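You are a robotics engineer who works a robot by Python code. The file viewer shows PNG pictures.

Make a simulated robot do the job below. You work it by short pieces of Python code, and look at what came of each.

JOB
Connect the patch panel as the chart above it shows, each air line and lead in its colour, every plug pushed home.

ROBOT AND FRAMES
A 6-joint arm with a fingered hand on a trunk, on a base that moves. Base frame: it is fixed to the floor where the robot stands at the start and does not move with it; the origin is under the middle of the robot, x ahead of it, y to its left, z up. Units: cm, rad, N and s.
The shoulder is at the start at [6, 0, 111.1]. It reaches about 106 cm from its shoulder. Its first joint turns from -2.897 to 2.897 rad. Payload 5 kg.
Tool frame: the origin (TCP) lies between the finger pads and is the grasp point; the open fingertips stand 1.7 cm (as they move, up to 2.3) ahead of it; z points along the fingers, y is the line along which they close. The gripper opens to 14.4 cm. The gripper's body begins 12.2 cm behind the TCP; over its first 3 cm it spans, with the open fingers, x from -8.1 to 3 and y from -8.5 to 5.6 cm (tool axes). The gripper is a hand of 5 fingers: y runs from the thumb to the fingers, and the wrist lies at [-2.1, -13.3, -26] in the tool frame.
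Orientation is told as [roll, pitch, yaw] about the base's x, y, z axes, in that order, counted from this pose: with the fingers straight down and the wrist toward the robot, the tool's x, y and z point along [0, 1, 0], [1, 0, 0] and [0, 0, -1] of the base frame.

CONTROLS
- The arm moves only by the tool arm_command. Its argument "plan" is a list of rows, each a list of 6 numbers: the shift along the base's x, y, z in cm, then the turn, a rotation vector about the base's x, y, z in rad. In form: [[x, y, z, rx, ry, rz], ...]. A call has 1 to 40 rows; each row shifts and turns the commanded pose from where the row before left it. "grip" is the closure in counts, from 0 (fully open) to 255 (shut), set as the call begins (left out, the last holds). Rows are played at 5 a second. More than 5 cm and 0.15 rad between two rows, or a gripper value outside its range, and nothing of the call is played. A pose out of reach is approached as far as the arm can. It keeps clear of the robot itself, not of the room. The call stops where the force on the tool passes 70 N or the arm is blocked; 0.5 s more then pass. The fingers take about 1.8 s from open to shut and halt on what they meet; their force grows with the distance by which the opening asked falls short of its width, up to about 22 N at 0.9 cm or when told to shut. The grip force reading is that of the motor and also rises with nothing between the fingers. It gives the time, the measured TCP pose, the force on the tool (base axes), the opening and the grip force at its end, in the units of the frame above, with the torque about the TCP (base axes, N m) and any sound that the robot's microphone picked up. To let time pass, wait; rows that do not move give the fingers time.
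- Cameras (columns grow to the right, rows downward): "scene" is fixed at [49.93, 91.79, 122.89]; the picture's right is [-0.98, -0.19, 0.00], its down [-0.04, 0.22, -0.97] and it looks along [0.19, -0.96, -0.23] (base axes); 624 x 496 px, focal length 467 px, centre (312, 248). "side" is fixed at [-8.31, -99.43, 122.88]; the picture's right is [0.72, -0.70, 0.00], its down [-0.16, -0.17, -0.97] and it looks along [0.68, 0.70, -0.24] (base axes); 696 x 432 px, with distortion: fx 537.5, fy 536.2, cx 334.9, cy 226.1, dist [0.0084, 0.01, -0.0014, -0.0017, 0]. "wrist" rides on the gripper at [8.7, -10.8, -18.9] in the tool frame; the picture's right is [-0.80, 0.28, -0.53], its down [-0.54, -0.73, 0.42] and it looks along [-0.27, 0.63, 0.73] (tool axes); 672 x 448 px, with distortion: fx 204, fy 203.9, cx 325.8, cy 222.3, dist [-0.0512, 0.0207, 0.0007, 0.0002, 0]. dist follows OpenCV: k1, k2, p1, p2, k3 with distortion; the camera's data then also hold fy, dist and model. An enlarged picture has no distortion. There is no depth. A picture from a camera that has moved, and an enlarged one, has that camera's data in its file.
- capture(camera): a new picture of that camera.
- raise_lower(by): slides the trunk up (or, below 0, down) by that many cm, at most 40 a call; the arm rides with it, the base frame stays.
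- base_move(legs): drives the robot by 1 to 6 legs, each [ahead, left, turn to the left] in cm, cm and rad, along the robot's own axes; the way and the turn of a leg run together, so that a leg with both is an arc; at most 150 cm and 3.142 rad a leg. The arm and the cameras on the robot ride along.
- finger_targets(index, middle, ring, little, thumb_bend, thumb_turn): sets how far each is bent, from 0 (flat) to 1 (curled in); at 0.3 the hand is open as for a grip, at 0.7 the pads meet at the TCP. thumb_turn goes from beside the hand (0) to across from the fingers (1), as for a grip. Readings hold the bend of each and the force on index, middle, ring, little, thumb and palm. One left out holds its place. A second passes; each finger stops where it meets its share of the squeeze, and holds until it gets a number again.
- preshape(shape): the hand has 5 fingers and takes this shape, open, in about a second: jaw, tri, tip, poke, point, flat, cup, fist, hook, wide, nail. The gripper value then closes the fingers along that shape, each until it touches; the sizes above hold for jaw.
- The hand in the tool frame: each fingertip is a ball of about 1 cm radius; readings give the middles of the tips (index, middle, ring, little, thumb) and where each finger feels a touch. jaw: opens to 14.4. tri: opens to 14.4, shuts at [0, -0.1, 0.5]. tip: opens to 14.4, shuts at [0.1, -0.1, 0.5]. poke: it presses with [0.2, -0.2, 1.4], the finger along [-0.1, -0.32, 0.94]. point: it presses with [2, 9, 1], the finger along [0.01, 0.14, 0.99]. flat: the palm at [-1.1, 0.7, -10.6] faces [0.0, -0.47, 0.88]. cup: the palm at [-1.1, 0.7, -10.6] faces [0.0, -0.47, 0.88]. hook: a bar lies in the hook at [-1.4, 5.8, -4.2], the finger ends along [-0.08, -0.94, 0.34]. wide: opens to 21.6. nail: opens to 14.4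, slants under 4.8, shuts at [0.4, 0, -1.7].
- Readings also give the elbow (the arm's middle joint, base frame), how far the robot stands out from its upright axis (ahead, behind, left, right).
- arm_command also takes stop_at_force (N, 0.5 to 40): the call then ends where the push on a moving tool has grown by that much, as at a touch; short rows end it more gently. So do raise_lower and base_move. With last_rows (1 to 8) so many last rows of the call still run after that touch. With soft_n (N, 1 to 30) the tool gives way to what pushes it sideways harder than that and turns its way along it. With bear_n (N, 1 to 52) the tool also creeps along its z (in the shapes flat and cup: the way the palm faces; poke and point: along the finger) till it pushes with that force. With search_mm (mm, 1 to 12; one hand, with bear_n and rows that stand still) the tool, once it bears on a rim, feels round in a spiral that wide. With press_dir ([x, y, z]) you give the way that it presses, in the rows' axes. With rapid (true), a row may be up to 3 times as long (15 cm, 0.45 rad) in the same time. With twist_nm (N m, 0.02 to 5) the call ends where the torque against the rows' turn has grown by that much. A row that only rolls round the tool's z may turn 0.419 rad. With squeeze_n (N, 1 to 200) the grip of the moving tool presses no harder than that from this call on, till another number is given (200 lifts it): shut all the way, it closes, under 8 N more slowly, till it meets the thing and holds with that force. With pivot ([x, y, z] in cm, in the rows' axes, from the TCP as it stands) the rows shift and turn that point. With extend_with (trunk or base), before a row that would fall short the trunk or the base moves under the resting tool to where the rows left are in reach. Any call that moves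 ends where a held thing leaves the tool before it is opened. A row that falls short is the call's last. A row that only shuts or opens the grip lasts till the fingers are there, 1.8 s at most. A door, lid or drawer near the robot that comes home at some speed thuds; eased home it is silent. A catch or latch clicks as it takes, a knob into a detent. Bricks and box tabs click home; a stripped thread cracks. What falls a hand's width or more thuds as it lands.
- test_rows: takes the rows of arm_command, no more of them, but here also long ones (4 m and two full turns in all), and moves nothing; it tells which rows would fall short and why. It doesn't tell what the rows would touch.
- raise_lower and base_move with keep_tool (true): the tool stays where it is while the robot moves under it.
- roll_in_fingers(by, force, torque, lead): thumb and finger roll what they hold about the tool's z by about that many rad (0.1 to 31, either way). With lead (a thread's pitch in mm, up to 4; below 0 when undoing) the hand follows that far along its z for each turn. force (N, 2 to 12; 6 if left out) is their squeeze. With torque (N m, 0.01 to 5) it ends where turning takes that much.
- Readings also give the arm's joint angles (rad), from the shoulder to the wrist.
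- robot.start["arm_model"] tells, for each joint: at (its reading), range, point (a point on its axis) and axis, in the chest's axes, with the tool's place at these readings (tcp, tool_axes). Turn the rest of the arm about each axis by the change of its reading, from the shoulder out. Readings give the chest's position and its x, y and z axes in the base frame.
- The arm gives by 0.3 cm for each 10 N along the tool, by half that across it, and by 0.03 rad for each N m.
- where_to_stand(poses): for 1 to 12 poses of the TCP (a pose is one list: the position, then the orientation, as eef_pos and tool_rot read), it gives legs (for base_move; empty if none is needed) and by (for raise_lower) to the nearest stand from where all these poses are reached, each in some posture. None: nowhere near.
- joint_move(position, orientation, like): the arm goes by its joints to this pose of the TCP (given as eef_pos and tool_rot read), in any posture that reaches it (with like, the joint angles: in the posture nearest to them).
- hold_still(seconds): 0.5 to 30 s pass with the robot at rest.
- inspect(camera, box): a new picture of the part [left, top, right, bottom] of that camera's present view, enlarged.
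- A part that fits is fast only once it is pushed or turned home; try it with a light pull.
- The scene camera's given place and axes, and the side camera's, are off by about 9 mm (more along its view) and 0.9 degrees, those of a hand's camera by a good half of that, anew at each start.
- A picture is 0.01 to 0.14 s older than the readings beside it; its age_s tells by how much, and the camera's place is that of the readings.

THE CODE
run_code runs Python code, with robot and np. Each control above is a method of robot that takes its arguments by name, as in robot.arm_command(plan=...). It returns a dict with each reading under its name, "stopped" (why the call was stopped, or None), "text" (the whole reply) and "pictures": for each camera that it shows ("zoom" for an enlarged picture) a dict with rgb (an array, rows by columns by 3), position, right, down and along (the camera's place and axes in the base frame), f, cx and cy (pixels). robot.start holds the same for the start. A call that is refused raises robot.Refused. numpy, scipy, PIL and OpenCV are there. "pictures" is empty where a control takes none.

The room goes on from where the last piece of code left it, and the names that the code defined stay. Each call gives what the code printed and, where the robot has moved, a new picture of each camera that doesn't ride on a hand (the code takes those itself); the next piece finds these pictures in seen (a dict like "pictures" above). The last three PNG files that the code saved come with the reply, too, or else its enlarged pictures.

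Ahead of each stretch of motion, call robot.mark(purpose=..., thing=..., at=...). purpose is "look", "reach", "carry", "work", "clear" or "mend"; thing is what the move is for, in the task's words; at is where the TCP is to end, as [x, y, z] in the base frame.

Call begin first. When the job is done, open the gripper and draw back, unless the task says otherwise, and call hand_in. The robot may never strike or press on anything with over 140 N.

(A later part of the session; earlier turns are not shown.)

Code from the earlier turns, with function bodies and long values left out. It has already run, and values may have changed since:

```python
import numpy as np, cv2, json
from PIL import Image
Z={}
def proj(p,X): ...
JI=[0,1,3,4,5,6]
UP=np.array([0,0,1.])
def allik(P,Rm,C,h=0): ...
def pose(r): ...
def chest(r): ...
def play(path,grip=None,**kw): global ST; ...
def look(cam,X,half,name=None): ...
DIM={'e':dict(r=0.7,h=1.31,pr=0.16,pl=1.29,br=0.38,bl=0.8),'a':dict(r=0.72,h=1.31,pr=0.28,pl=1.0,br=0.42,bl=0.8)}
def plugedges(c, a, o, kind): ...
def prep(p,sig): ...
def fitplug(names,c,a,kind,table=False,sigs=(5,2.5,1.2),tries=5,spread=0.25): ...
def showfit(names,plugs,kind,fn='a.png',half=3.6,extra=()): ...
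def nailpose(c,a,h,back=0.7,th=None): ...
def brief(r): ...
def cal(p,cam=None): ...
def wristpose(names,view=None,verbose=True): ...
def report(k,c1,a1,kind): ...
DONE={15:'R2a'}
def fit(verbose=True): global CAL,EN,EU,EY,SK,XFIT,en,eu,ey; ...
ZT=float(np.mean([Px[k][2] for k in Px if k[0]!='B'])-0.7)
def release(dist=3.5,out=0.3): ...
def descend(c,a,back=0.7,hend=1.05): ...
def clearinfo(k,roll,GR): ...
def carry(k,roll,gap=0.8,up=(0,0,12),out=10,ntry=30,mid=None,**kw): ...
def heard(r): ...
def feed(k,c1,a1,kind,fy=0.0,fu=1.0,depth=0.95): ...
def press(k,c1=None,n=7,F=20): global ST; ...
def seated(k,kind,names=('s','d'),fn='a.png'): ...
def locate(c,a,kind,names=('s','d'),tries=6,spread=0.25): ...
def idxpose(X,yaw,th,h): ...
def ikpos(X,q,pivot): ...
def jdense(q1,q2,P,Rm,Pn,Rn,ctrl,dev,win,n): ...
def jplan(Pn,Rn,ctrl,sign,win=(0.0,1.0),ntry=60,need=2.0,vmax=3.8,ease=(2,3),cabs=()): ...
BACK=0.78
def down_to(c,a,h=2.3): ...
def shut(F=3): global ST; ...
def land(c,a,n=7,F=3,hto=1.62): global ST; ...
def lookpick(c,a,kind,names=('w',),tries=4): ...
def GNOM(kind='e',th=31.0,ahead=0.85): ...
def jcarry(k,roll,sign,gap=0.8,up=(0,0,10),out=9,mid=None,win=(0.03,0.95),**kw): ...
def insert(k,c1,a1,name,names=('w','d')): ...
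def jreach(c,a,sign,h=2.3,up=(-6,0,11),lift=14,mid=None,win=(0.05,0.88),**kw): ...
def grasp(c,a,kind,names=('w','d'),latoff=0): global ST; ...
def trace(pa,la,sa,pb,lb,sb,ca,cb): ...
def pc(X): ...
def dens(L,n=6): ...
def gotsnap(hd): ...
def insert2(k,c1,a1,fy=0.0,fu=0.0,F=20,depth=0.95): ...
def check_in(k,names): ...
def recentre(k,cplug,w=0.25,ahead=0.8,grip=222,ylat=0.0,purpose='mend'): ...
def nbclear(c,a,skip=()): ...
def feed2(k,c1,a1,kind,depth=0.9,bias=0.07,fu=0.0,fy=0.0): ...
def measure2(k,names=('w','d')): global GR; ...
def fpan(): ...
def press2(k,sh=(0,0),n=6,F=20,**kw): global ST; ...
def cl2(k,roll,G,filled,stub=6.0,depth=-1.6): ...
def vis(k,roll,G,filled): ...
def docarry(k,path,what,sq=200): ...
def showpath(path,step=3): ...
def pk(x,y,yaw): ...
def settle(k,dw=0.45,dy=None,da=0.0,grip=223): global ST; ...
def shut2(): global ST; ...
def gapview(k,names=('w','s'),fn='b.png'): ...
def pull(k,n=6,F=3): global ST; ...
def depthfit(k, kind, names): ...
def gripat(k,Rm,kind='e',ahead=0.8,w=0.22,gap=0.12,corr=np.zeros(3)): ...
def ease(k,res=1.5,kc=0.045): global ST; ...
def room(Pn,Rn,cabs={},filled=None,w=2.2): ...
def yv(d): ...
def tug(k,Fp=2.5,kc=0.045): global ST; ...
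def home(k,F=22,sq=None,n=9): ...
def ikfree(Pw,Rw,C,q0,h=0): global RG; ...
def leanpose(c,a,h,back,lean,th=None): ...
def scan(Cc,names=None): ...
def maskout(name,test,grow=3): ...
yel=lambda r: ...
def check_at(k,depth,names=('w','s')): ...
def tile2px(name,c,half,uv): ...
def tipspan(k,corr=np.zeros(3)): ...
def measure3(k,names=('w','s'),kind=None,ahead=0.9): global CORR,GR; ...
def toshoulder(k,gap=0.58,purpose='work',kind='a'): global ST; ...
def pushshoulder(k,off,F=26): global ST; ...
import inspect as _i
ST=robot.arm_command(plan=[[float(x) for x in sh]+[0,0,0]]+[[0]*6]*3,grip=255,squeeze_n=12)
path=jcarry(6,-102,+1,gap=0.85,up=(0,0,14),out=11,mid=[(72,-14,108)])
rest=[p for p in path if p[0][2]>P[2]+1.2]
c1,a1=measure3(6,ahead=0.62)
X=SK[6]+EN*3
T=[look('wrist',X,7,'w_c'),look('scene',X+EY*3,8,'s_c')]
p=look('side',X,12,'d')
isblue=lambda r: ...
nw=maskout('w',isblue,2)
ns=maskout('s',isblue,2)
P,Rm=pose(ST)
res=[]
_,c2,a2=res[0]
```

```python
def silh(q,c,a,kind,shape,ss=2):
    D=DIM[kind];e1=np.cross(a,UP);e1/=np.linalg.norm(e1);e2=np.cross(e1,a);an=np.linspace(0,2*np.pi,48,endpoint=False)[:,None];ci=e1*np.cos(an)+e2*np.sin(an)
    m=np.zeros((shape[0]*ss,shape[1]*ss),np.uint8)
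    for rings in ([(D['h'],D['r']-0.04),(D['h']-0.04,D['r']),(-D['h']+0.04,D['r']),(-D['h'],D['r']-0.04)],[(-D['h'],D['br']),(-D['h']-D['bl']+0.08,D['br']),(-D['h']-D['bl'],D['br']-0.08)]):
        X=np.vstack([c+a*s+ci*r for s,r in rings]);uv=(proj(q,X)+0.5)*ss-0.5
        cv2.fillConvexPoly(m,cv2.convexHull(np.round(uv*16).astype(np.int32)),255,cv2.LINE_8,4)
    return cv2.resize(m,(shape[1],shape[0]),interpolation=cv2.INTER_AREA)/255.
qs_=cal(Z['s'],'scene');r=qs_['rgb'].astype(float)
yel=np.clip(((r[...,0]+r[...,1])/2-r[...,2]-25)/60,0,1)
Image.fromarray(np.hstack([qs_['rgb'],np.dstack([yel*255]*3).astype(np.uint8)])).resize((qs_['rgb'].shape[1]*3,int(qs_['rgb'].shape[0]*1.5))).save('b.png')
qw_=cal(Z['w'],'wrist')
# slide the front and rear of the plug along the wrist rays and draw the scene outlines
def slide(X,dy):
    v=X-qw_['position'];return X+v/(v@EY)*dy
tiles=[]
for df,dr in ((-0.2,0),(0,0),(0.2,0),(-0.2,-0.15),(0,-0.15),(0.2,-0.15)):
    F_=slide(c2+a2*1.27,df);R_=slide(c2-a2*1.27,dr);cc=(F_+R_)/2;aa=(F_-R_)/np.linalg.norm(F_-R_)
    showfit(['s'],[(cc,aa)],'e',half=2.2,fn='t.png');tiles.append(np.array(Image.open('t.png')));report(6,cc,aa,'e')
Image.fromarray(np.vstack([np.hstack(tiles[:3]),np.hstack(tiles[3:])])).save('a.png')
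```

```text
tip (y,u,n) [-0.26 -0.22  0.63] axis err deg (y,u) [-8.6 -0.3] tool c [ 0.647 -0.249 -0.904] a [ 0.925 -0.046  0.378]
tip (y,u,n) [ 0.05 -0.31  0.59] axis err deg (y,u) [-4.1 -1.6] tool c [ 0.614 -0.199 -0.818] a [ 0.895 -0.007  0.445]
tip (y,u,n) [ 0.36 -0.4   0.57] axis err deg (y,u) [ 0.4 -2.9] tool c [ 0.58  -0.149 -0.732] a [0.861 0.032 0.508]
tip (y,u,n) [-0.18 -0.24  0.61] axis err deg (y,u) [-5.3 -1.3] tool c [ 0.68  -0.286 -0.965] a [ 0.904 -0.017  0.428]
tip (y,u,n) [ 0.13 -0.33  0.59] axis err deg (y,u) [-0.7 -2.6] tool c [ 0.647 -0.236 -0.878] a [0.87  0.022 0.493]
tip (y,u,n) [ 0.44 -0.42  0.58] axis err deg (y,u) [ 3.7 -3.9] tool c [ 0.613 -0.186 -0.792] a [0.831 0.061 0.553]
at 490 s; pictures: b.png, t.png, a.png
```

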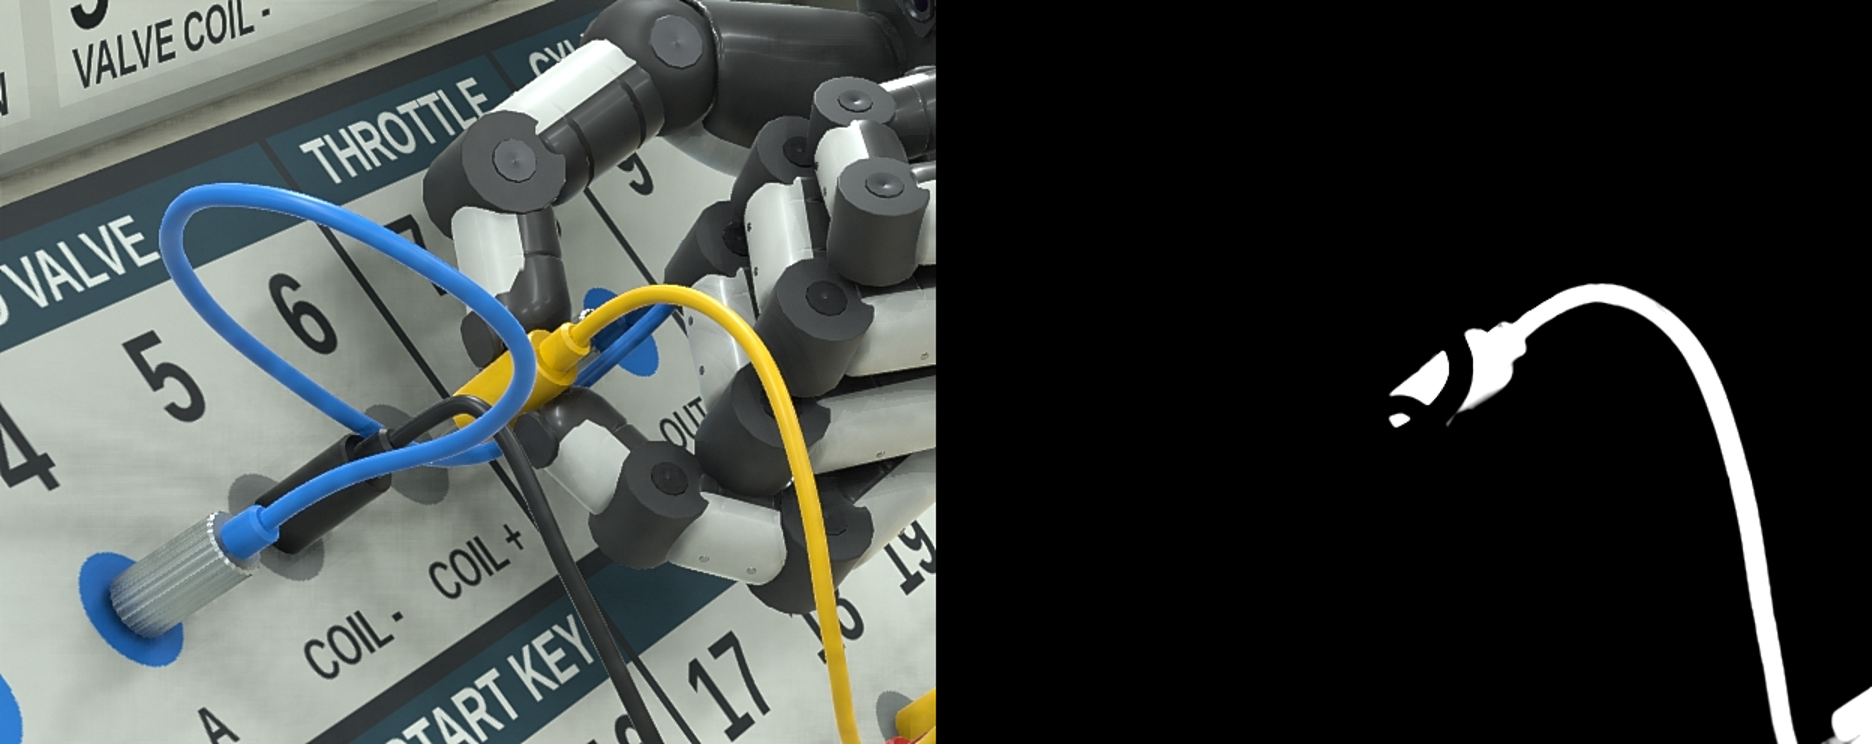

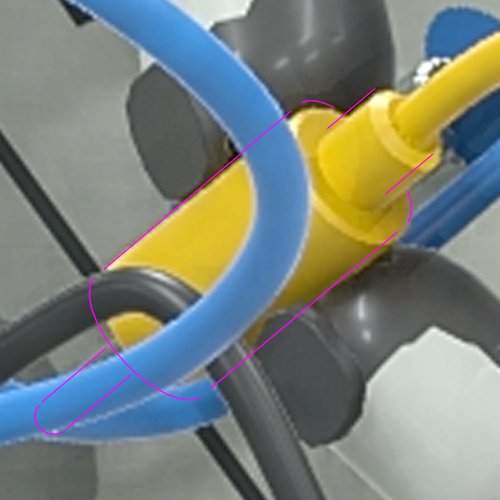

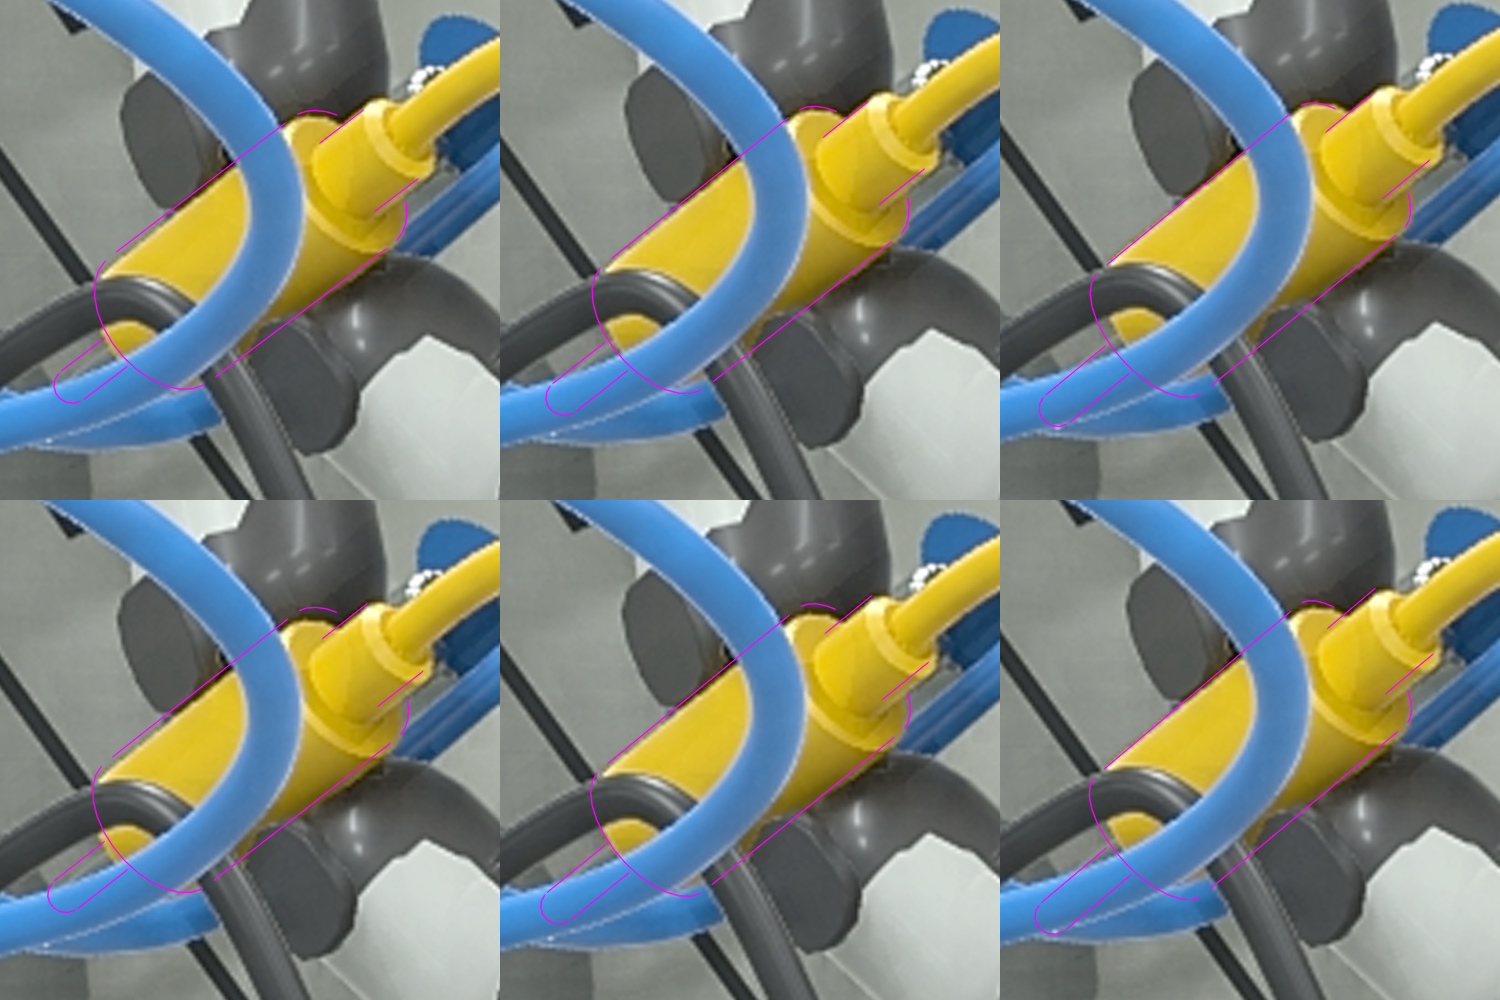

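```python
F_=slide(c2+a2*1.27,0.04);R_=slide(c2-a2*1.27,0.02);c1=(F_+R_)/2;a1=(F_-R_)/np.linalg.norm(F_-R_);report(6,c1,a1,'e')
P,Rm=pose(ST);GR=dict(c=Rm.T@(c1-P),a=Rm.T@a1,kind='e')
d=feed2(6,c1,a1,'e');print(fpan());gapview(6)
```

```text
tip (y,u,n) [ 0.1  -0.32  0.59] axis err deg (y,u) [-3.6 -1.8] tool c [ 0.603 -0.184 -0.793] a [ 0.892 -0.003  0.452]
t 492.7 stopped stopped in row 9: the force on the tool changed by as much as was asked; the commanded pose now lies on the row's line, as far along as the tool got pos [88.63 11.78 99.98] err [-0.24  0.07  0.2 ] rot err [-0.    -0.    -0.002] F [-1.6, -0.6, 0.6] w 0.44 ff [13.8, 0.0, 0.0, 0.1, 12.6, 0.1] q [-0.    0.61  1.22  0.5   1.57  1.8 ] chest z 96.06
depth by arm 0.59 F 1.6 [-0.02, -0.01, -0.02] [0.51, 1.2, -1.6] [0.21, -1.53, -1.8] []
[-0.6 -0.4  1.6]
at 493 s; pictures: scene, side, b.png
```

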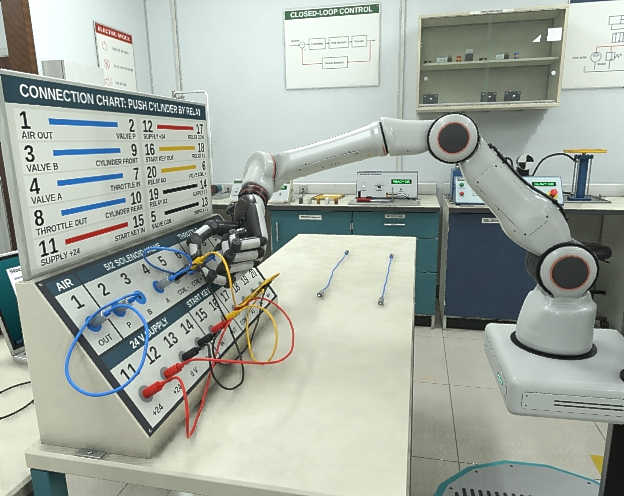

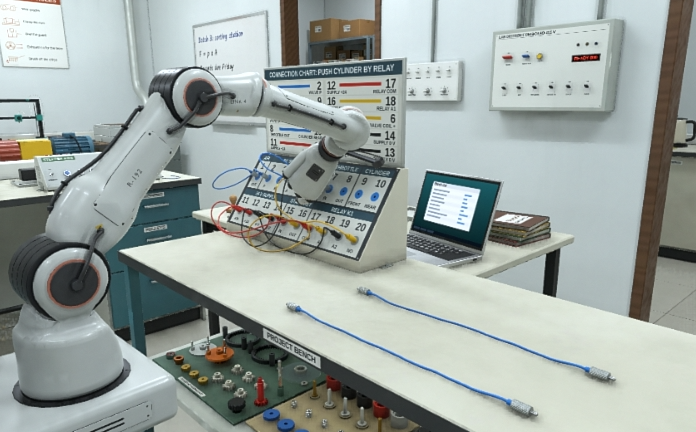

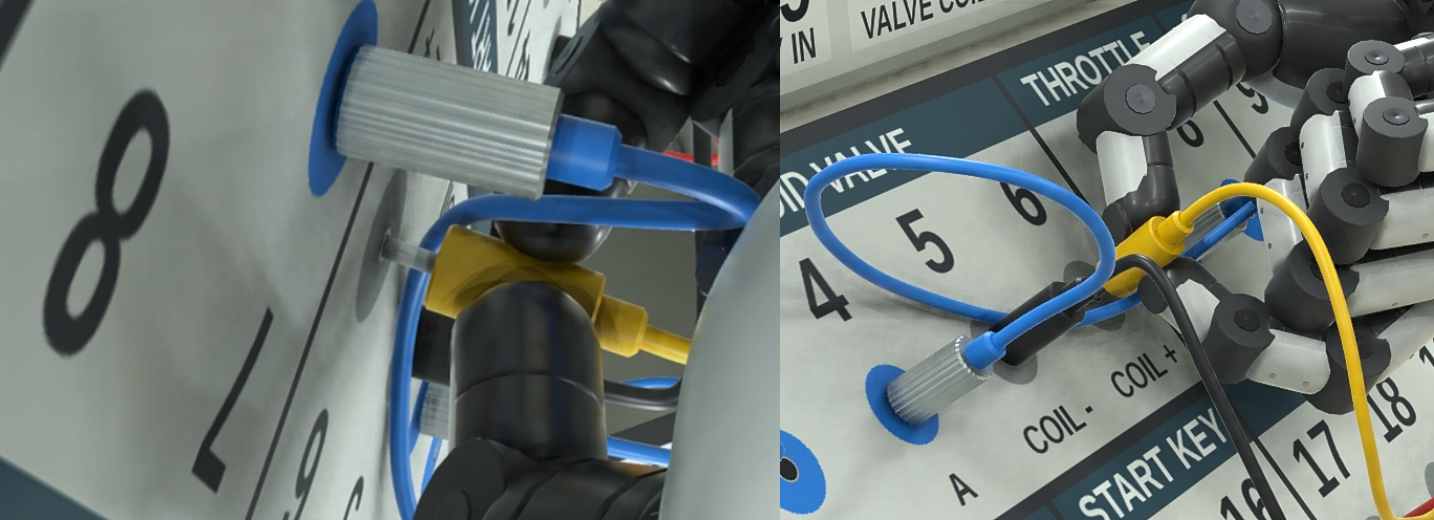

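```python
X=SK[6]+EN*1.2
pw_=look('wrist',X,3,'w');look('wrist',SK[6]-EY*9,6,'w_b');x=wristpose(['w','w_b']);CORR=x[:3]
ps_=look('scene',X,3,'s')
def ov(n,cam,fn,s=2):
    q=cal(Z[n],cam);im=cv2.resize((255*(q['rgb']/255.)**0.7).astype(np.uint8),None,fx=s,fy=s,interpolation=cv2.INTER_CUBIC)
    an=np.linspace(0,2*np.pi,40)[:,None]
    for nn,col in ((0,(0,255,0)),(0.88,(255,0,255))):
        cv2.polylines(im,[np.round(((proj(q,SK[6]+EN*nn+0.7*(EY*np.cos(an)+EU*np.sin(an)))+0.5)*s-0.5)*16).astype(np.int32)],False,col,1,cv2.LINE_AA,4)
    Image.fromarray(im).save(fn)
ov('w','wrist','a.png');ov('s','scene','b.png')
```

```text
wrist rings [6, 7, 6, 7, 8, 15, 16, 17] corr [ 0.215  0.038  0.093 -0.001  0.002  0.   ] res 0.015804907142974445
at 493 s; pictures: a.png, b.png
```

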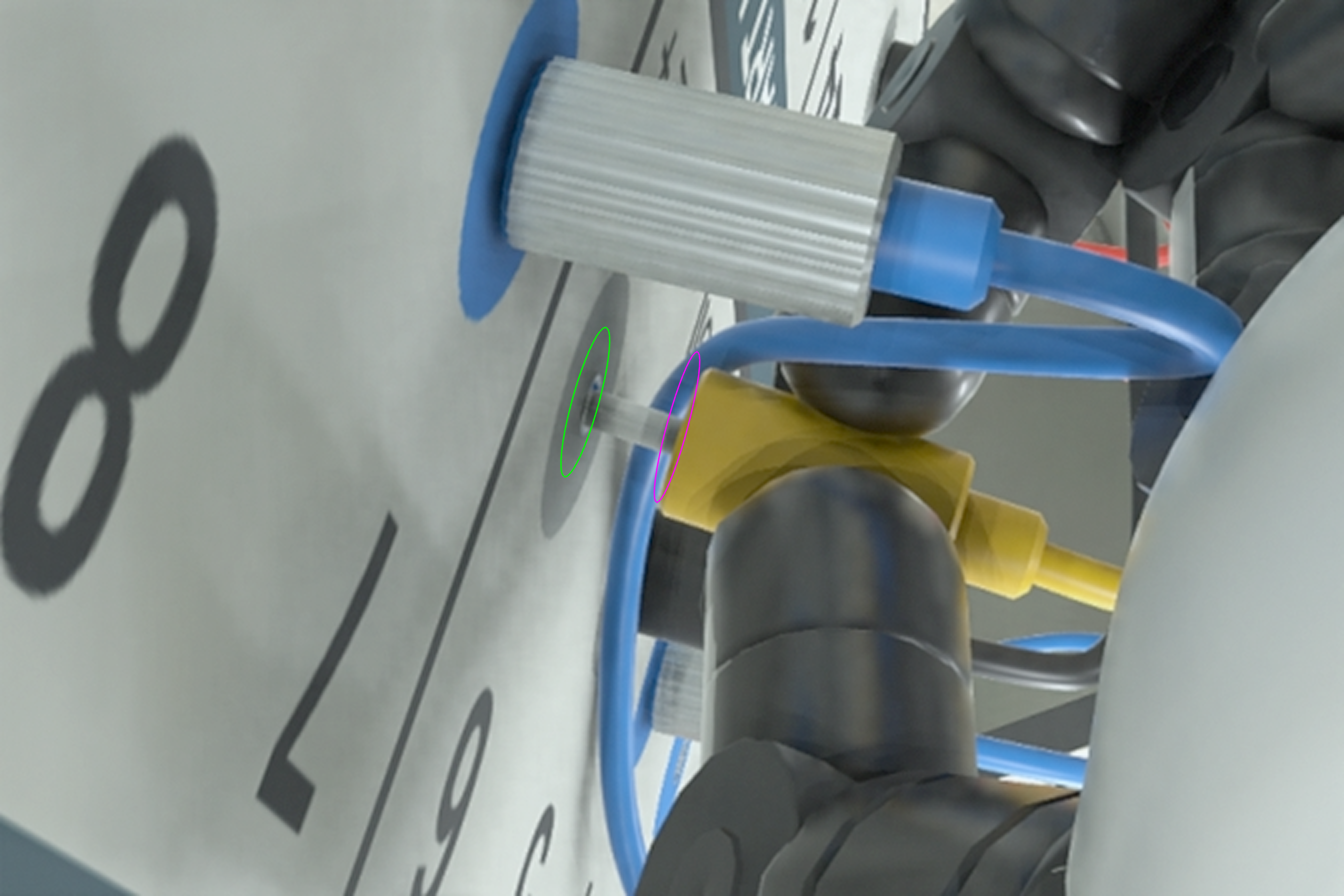

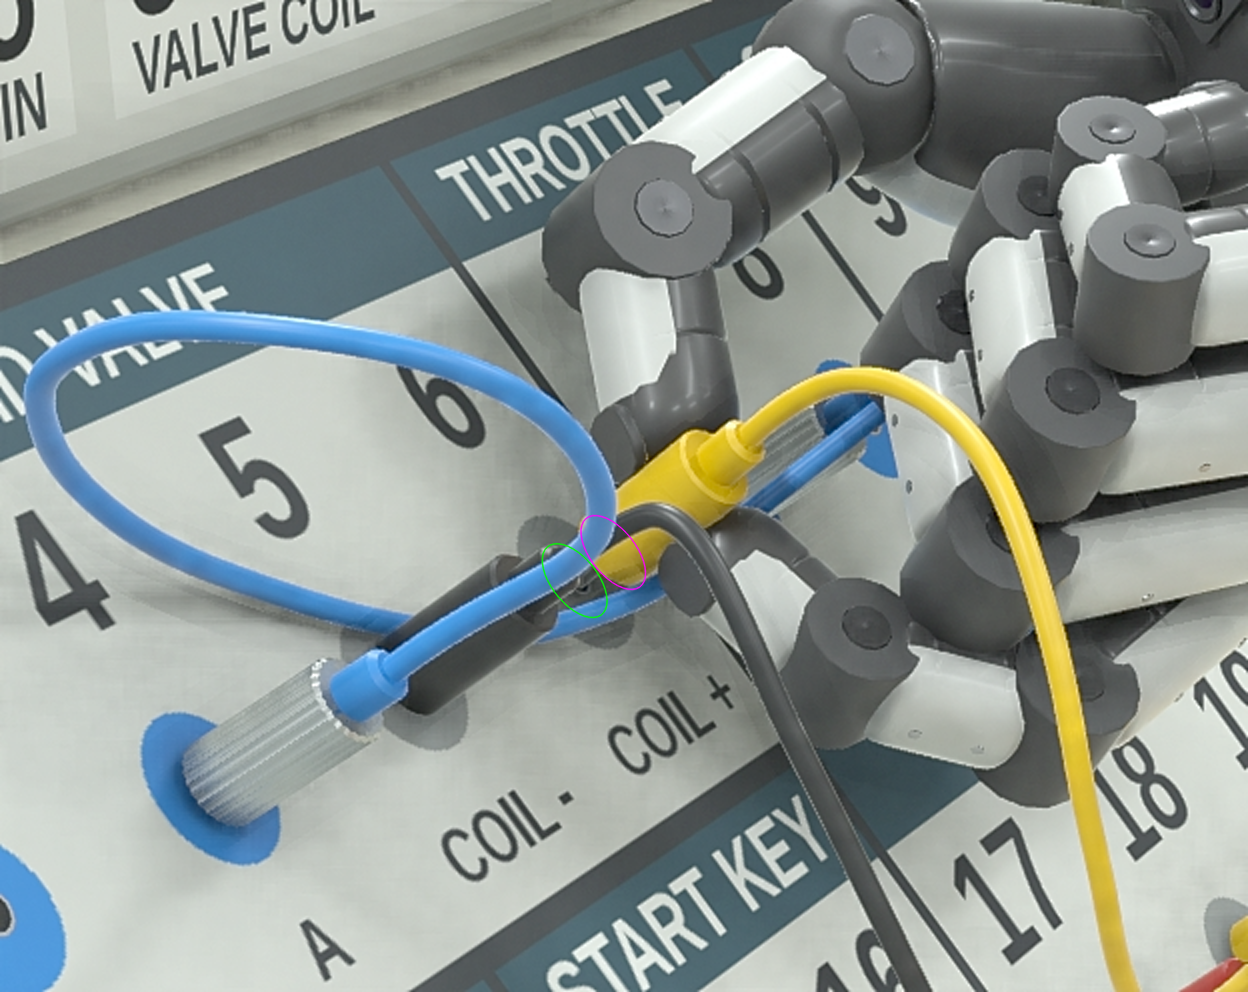

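```python
settle(6,dw=0.5,da=-0.15,grip=230);tipspan(6,CORR);gapview(6)
```

```text
t 494.4 stopped None pos [ 88.62  12.01 100.25] err [ 0.   -0.25  0.05] rot err [0. 0. 0.] F [-0.4, -0.5, -0.2] w 1.5 ff [0.1, 0.1, 0.0, 0.0, 0.0, 0.0] q [-0.01  0.61  1.21  0.5   1.57  1.81] chest z 96.07
settled by (y,u,n) [0.23 0.21 0.17] asked [0.48 0.17 0.15]
    [ 0.39 -1.61  2.79]    [-0.57  2.05  2.84]
at 494 s; pictures: scene, side, b.png
```

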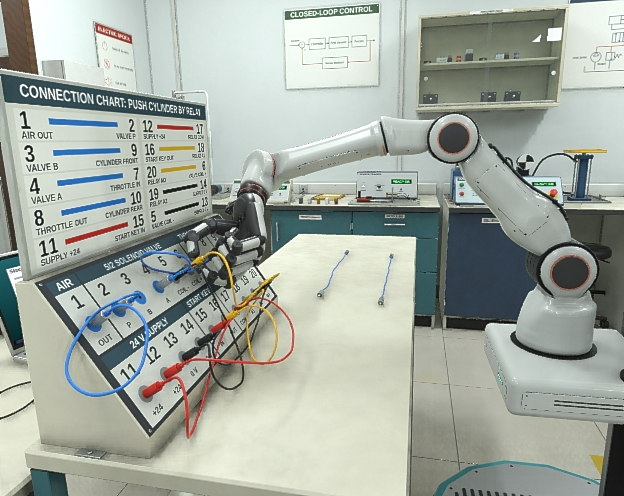

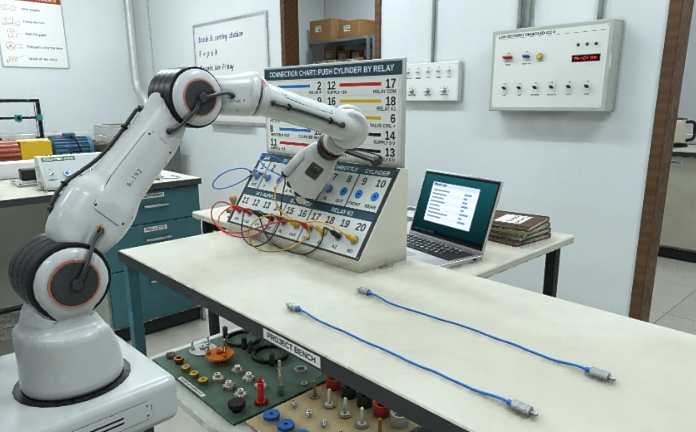

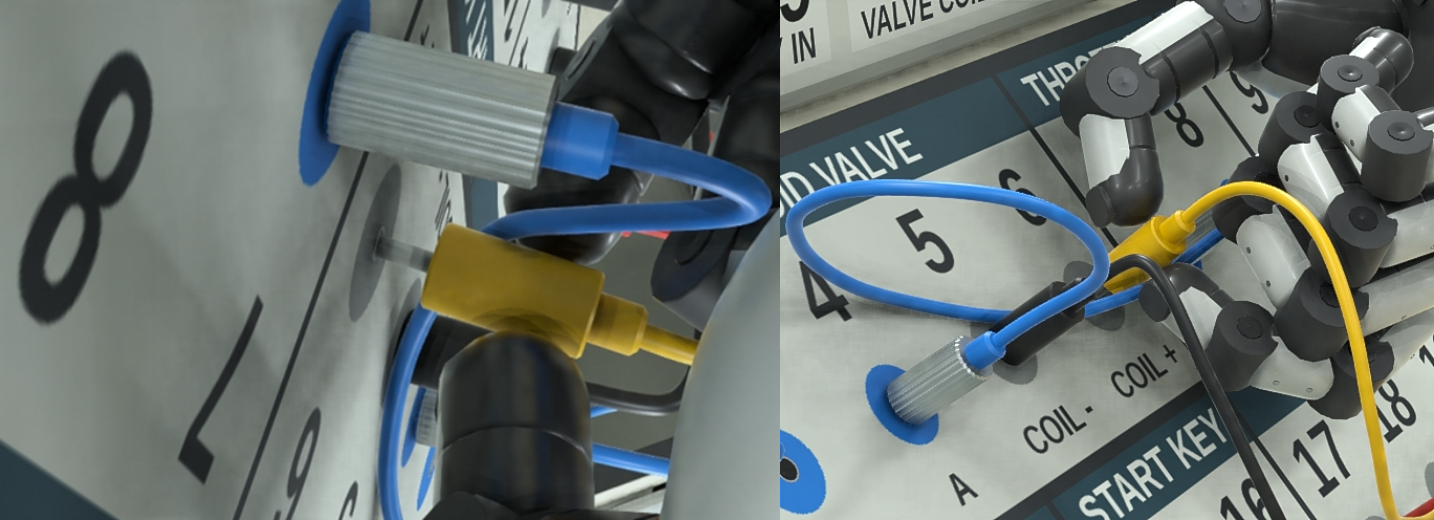

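```python
sh=EY*0.2
ST=robot.arm_command(plan=[[float(x) for x in sh]+[0,0,0],[0]*6,[0]*6],grip=255,squeeze_n=200);brief(ST);print(fpan());tipspan(6,CORR);gapview(6)
```

```text
{'t': 496.2, 'stopped': None, 'eef_pos': [88.62, 12.29, 100.22], 'force': [-1.8, 0.4, 0.9], 'mean force': [-0.73, -0.1, -0.2], 'width': 0.9, 'grip_force': 21.5, 'finger forces': [18.0, 0.0, 0.0, 0.0, 17.4, 0.0], 'touch': [[0.44, 0.79, -1.57], None, None, None, [0.27, -0.61, -1.65]]} tips [0.51, 1.44, -1.61] [0.31, -1.39, -1.93] []
[ 0.3 -0.3  2. ]
    [ 0.52 -1.27  2.62]    [-0.26  1.46  2.9 ]    [ 0.45 -0.62  2.65]    [0.16 0.76 2.8 ]
at 496 s; pictures: scene, side, b.png
```

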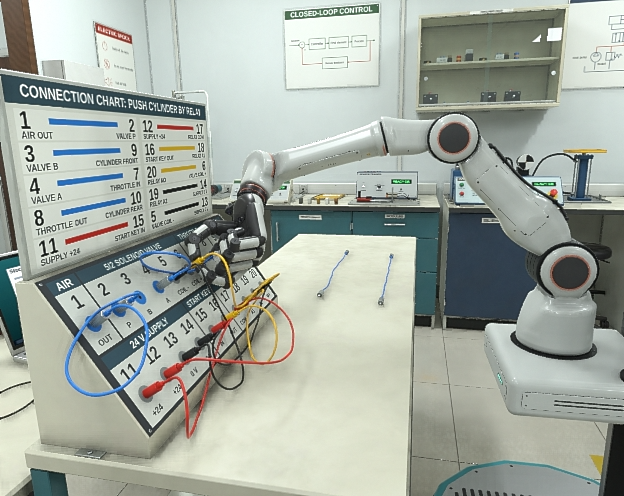

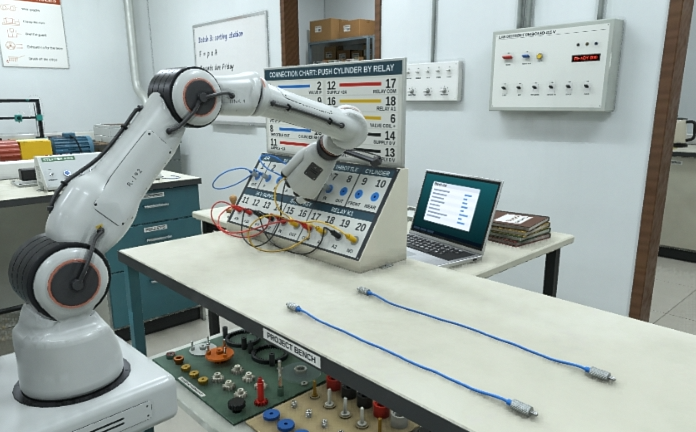

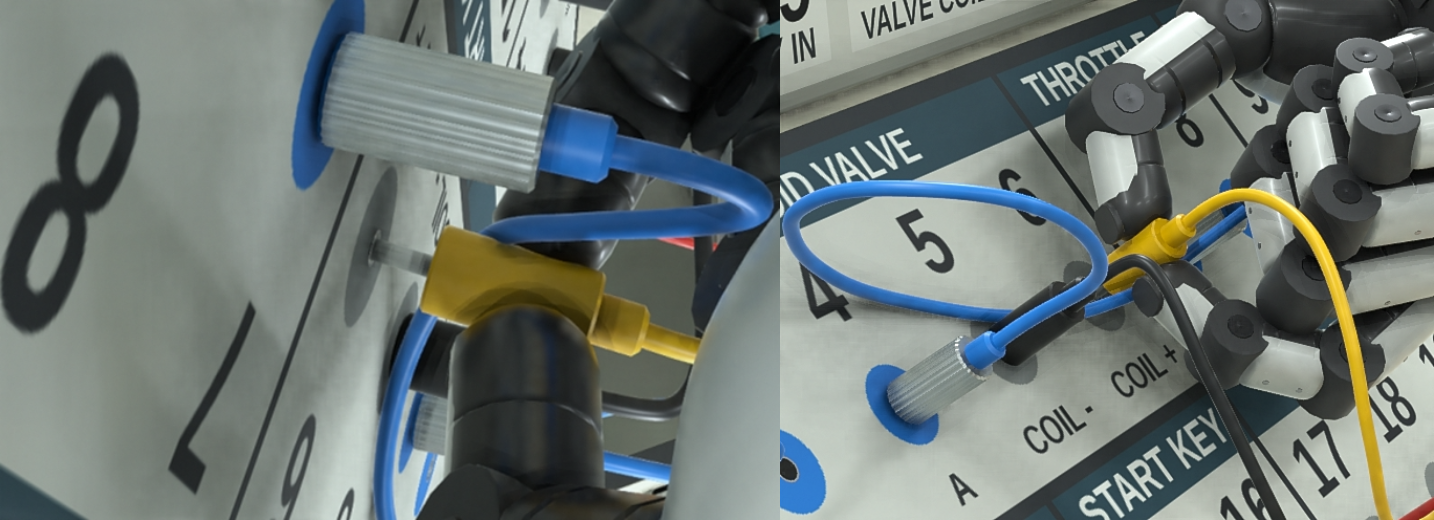

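```python
ok=home(6);tipspan(6,CORR);gapview(6)
```

```text
press: F(y,u,n) [-0.9 -4.4 12. ] moved [-0.17  0.16 -1.02] ff 21.9 20.1 w 1.03 [0.52, 1.55, -1.71] [0.16, -1.49, -2.02] stopped None ['heard: snap']
tug: F [-1.4  2.  -0.7] moved 0.06 []
    [ 0.41 -1.18  1.68]    [-0.3   1.66  1.94]    [ 0.28 -0.52  1.67]    [-0.08  0.85  1.96]
at 499 s; pictures: scene, side, b.png
```

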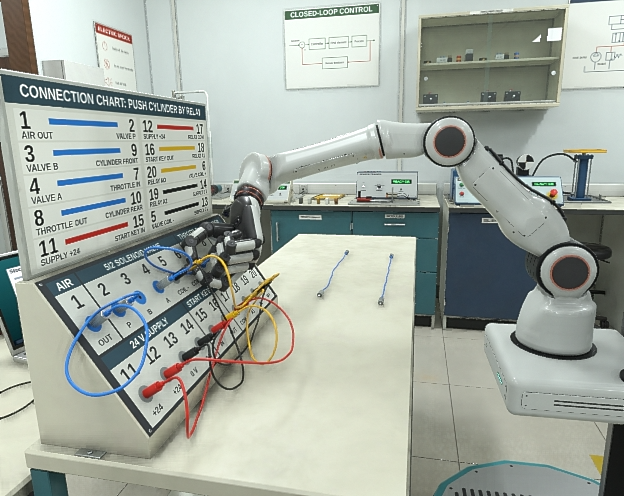

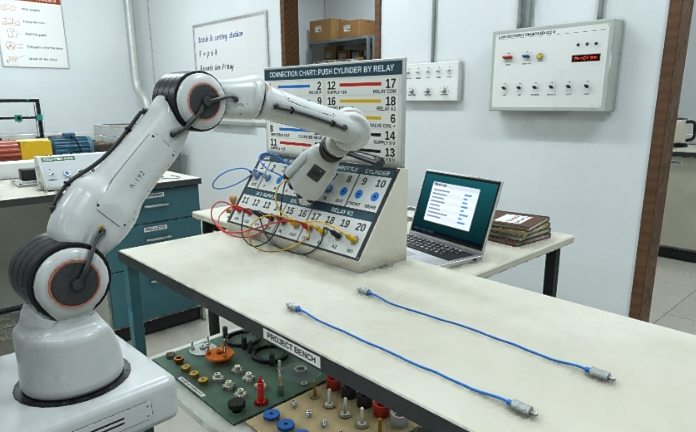

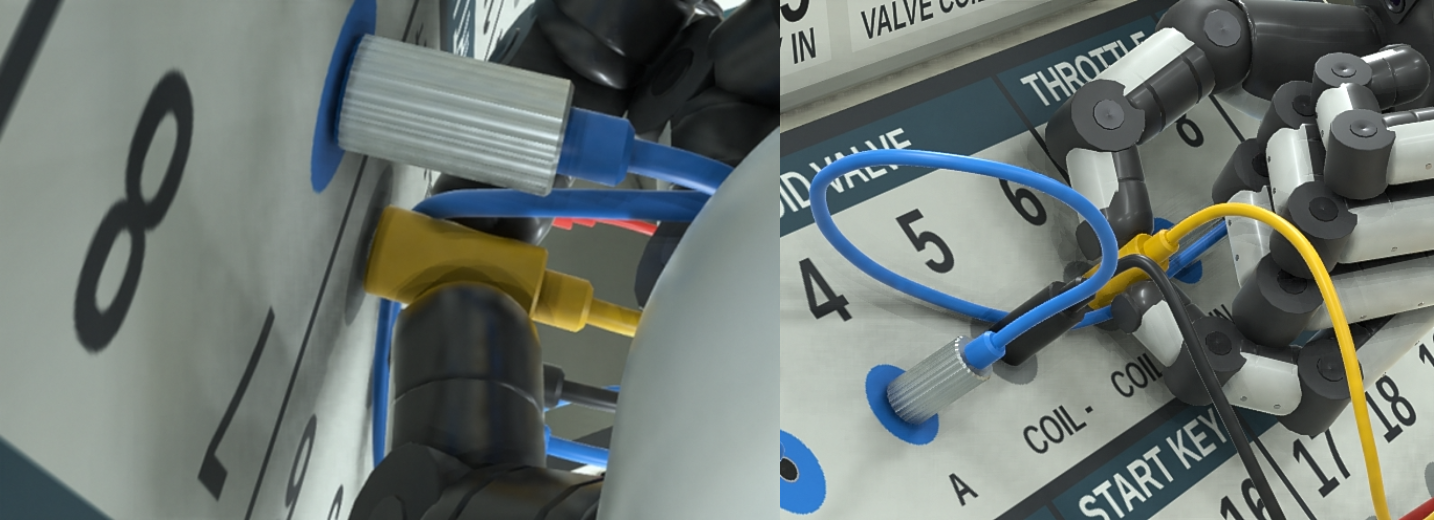

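```python
release(dist=3.8,out=0.6);DONE[6]='Y2b';gapview(6)
p=robot.capture(camera='wrist')['pictures']['wrist'];Image.fromarray(cv2.resize(p['rgb'],None,fx=1.6,fy=1.6)).save('c.png')
```

```text
t 501.8 stopped None pos [ 85.41  10.09 101.87] err [-0.28  0.07  0.06] rot err [ 0.001 -0.    -0.001] F [0.1, -0.2, -0.2] w 2.51 ff [0.0, 0.0, 0.1, 0.0, 0.0, 0.1] q [0.02 0.5  1.35 0.5  1.59 1.77] chest z 96.19
at 502 s; pictures: scene, side, b.png, c.png
```

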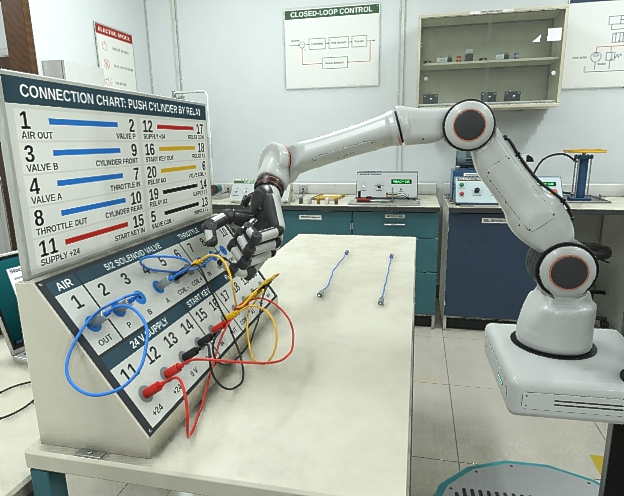

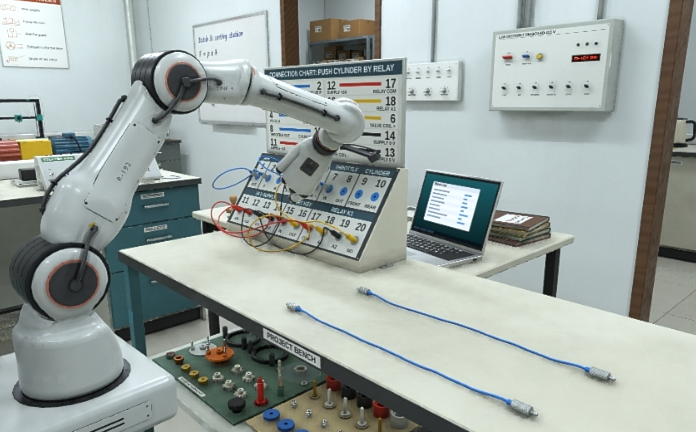

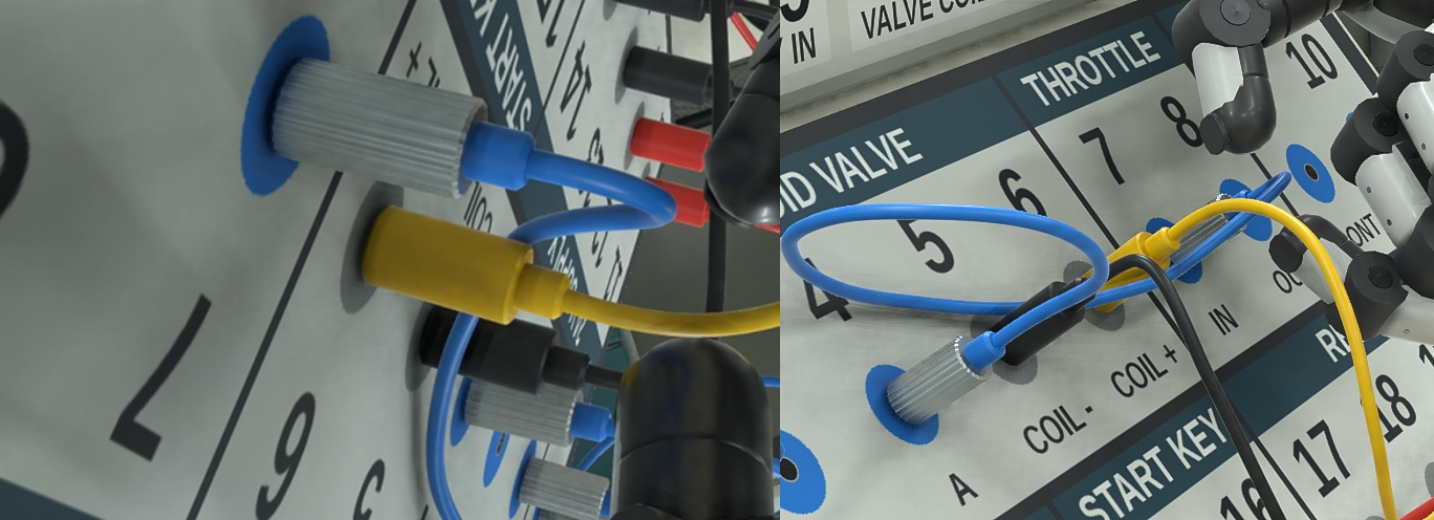

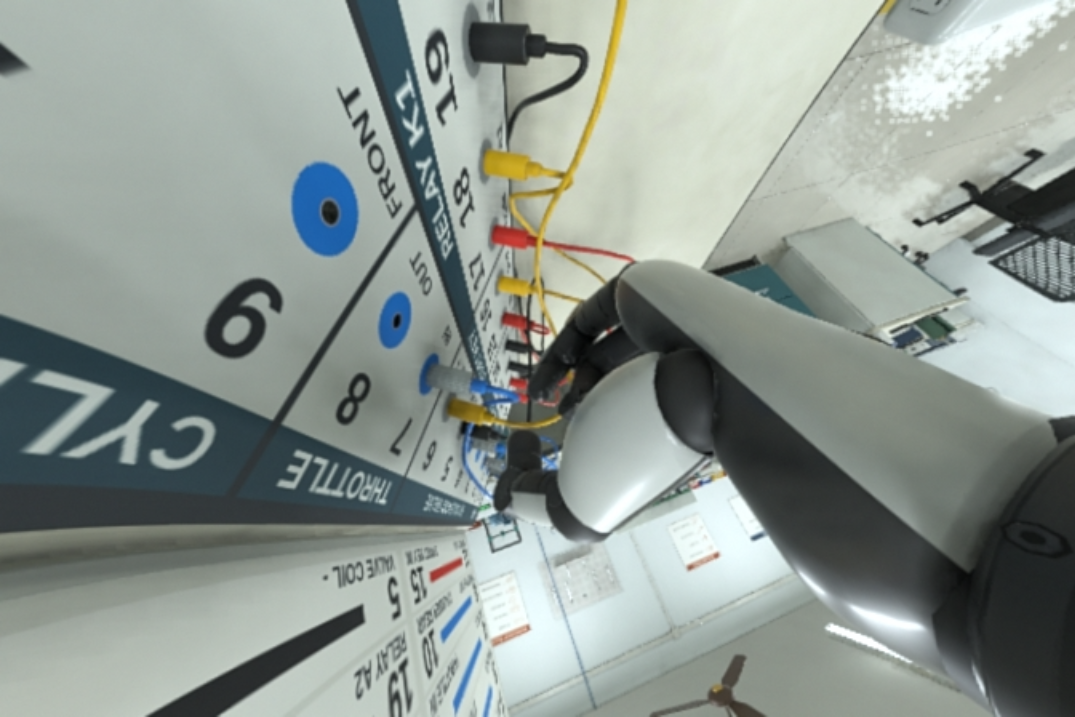

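```python
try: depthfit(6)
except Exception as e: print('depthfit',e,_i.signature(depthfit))
L={}
for nm,c0,yw in (('B4a',(70.8,-26.4),90),('B4b',(69.3,-74.0),-90),('B2a',(54.5,-22),90),('B2b',(53,-70.5),-90)):
    L[nm]=locate(np.r_[c0,ZT+0.7],yv(yw),'a',('s','d'),tries=8,spread=0.35);Image.open('a.png').save('t_%s.png'%nm)
Image.fromarray(np.vstack([np.hstack([np.array(Image.open('t_%s.png'%n)) for n in ns]) for ns in (('B4a','B4b'),('B2a','B2b'))])).save('a.png')
C,h=chest(ST)
for pos in ((62,3),(66,0),(60,-25),(64,-30),(73,-34)):
    for yw in (-100,-110,-120,-130):
        Pn,Rn=nailpose(np.r_[pos,ZT+0.7],yv(yw),1.5,BACK)
        print(pos,yw,[s[JI].round(2) for s in allik(Pn,Rn,C,h)])
```

```text
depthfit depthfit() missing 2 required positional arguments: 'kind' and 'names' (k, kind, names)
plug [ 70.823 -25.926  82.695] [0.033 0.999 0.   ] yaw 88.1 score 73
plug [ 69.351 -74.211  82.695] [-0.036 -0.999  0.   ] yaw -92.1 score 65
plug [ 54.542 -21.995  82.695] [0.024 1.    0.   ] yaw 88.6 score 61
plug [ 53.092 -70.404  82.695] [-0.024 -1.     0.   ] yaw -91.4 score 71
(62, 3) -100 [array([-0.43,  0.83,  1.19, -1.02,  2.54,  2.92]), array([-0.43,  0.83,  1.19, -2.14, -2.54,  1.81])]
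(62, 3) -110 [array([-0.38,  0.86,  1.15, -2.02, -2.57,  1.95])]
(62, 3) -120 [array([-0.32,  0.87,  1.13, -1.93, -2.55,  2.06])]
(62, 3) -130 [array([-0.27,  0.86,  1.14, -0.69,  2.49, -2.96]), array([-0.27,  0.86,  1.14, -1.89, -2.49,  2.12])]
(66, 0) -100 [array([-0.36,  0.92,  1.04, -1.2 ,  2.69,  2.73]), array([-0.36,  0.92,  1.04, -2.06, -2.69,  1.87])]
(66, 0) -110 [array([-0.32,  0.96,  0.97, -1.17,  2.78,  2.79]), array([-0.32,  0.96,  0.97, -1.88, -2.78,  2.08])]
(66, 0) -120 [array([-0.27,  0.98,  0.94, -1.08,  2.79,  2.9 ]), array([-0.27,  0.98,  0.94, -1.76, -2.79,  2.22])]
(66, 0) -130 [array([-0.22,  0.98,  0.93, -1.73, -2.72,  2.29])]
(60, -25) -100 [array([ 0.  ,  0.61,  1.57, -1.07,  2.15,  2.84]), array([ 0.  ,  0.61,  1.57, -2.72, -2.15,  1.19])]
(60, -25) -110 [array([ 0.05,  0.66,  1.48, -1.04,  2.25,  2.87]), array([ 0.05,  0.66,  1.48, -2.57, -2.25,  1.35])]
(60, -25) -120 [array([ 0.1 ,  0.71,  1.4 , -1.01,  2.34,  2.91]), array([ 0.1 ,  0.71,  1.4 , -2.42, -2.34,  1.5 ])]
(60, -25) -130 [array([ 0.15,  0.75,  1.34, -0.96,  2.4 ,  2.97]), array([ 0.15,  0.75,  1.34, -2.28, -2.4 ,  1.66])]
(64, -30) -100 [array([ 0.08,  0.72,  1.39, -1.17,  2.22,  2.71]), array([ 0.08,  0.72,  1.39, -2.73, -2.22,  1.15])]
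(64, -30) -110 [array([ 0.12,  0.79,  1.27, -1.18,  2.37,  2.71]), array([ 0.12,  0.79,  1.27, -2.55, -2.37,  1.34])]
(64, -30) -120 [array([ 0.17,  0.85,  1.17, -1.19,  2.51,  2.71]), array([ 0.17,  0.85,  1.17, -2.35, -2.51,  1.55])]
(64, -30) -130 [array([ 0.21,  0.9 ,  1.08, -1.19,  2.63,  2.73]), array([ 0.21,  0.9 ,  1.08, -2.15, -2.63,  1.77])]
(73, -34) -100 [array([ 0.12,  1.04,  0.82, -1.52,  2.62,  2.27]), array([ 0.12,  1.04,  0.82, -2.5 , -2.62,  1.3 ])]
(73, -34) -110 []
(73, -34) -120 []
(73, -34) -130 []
at 502 s; pictures: t_B2a.png, t_B2b.png, a.png
```

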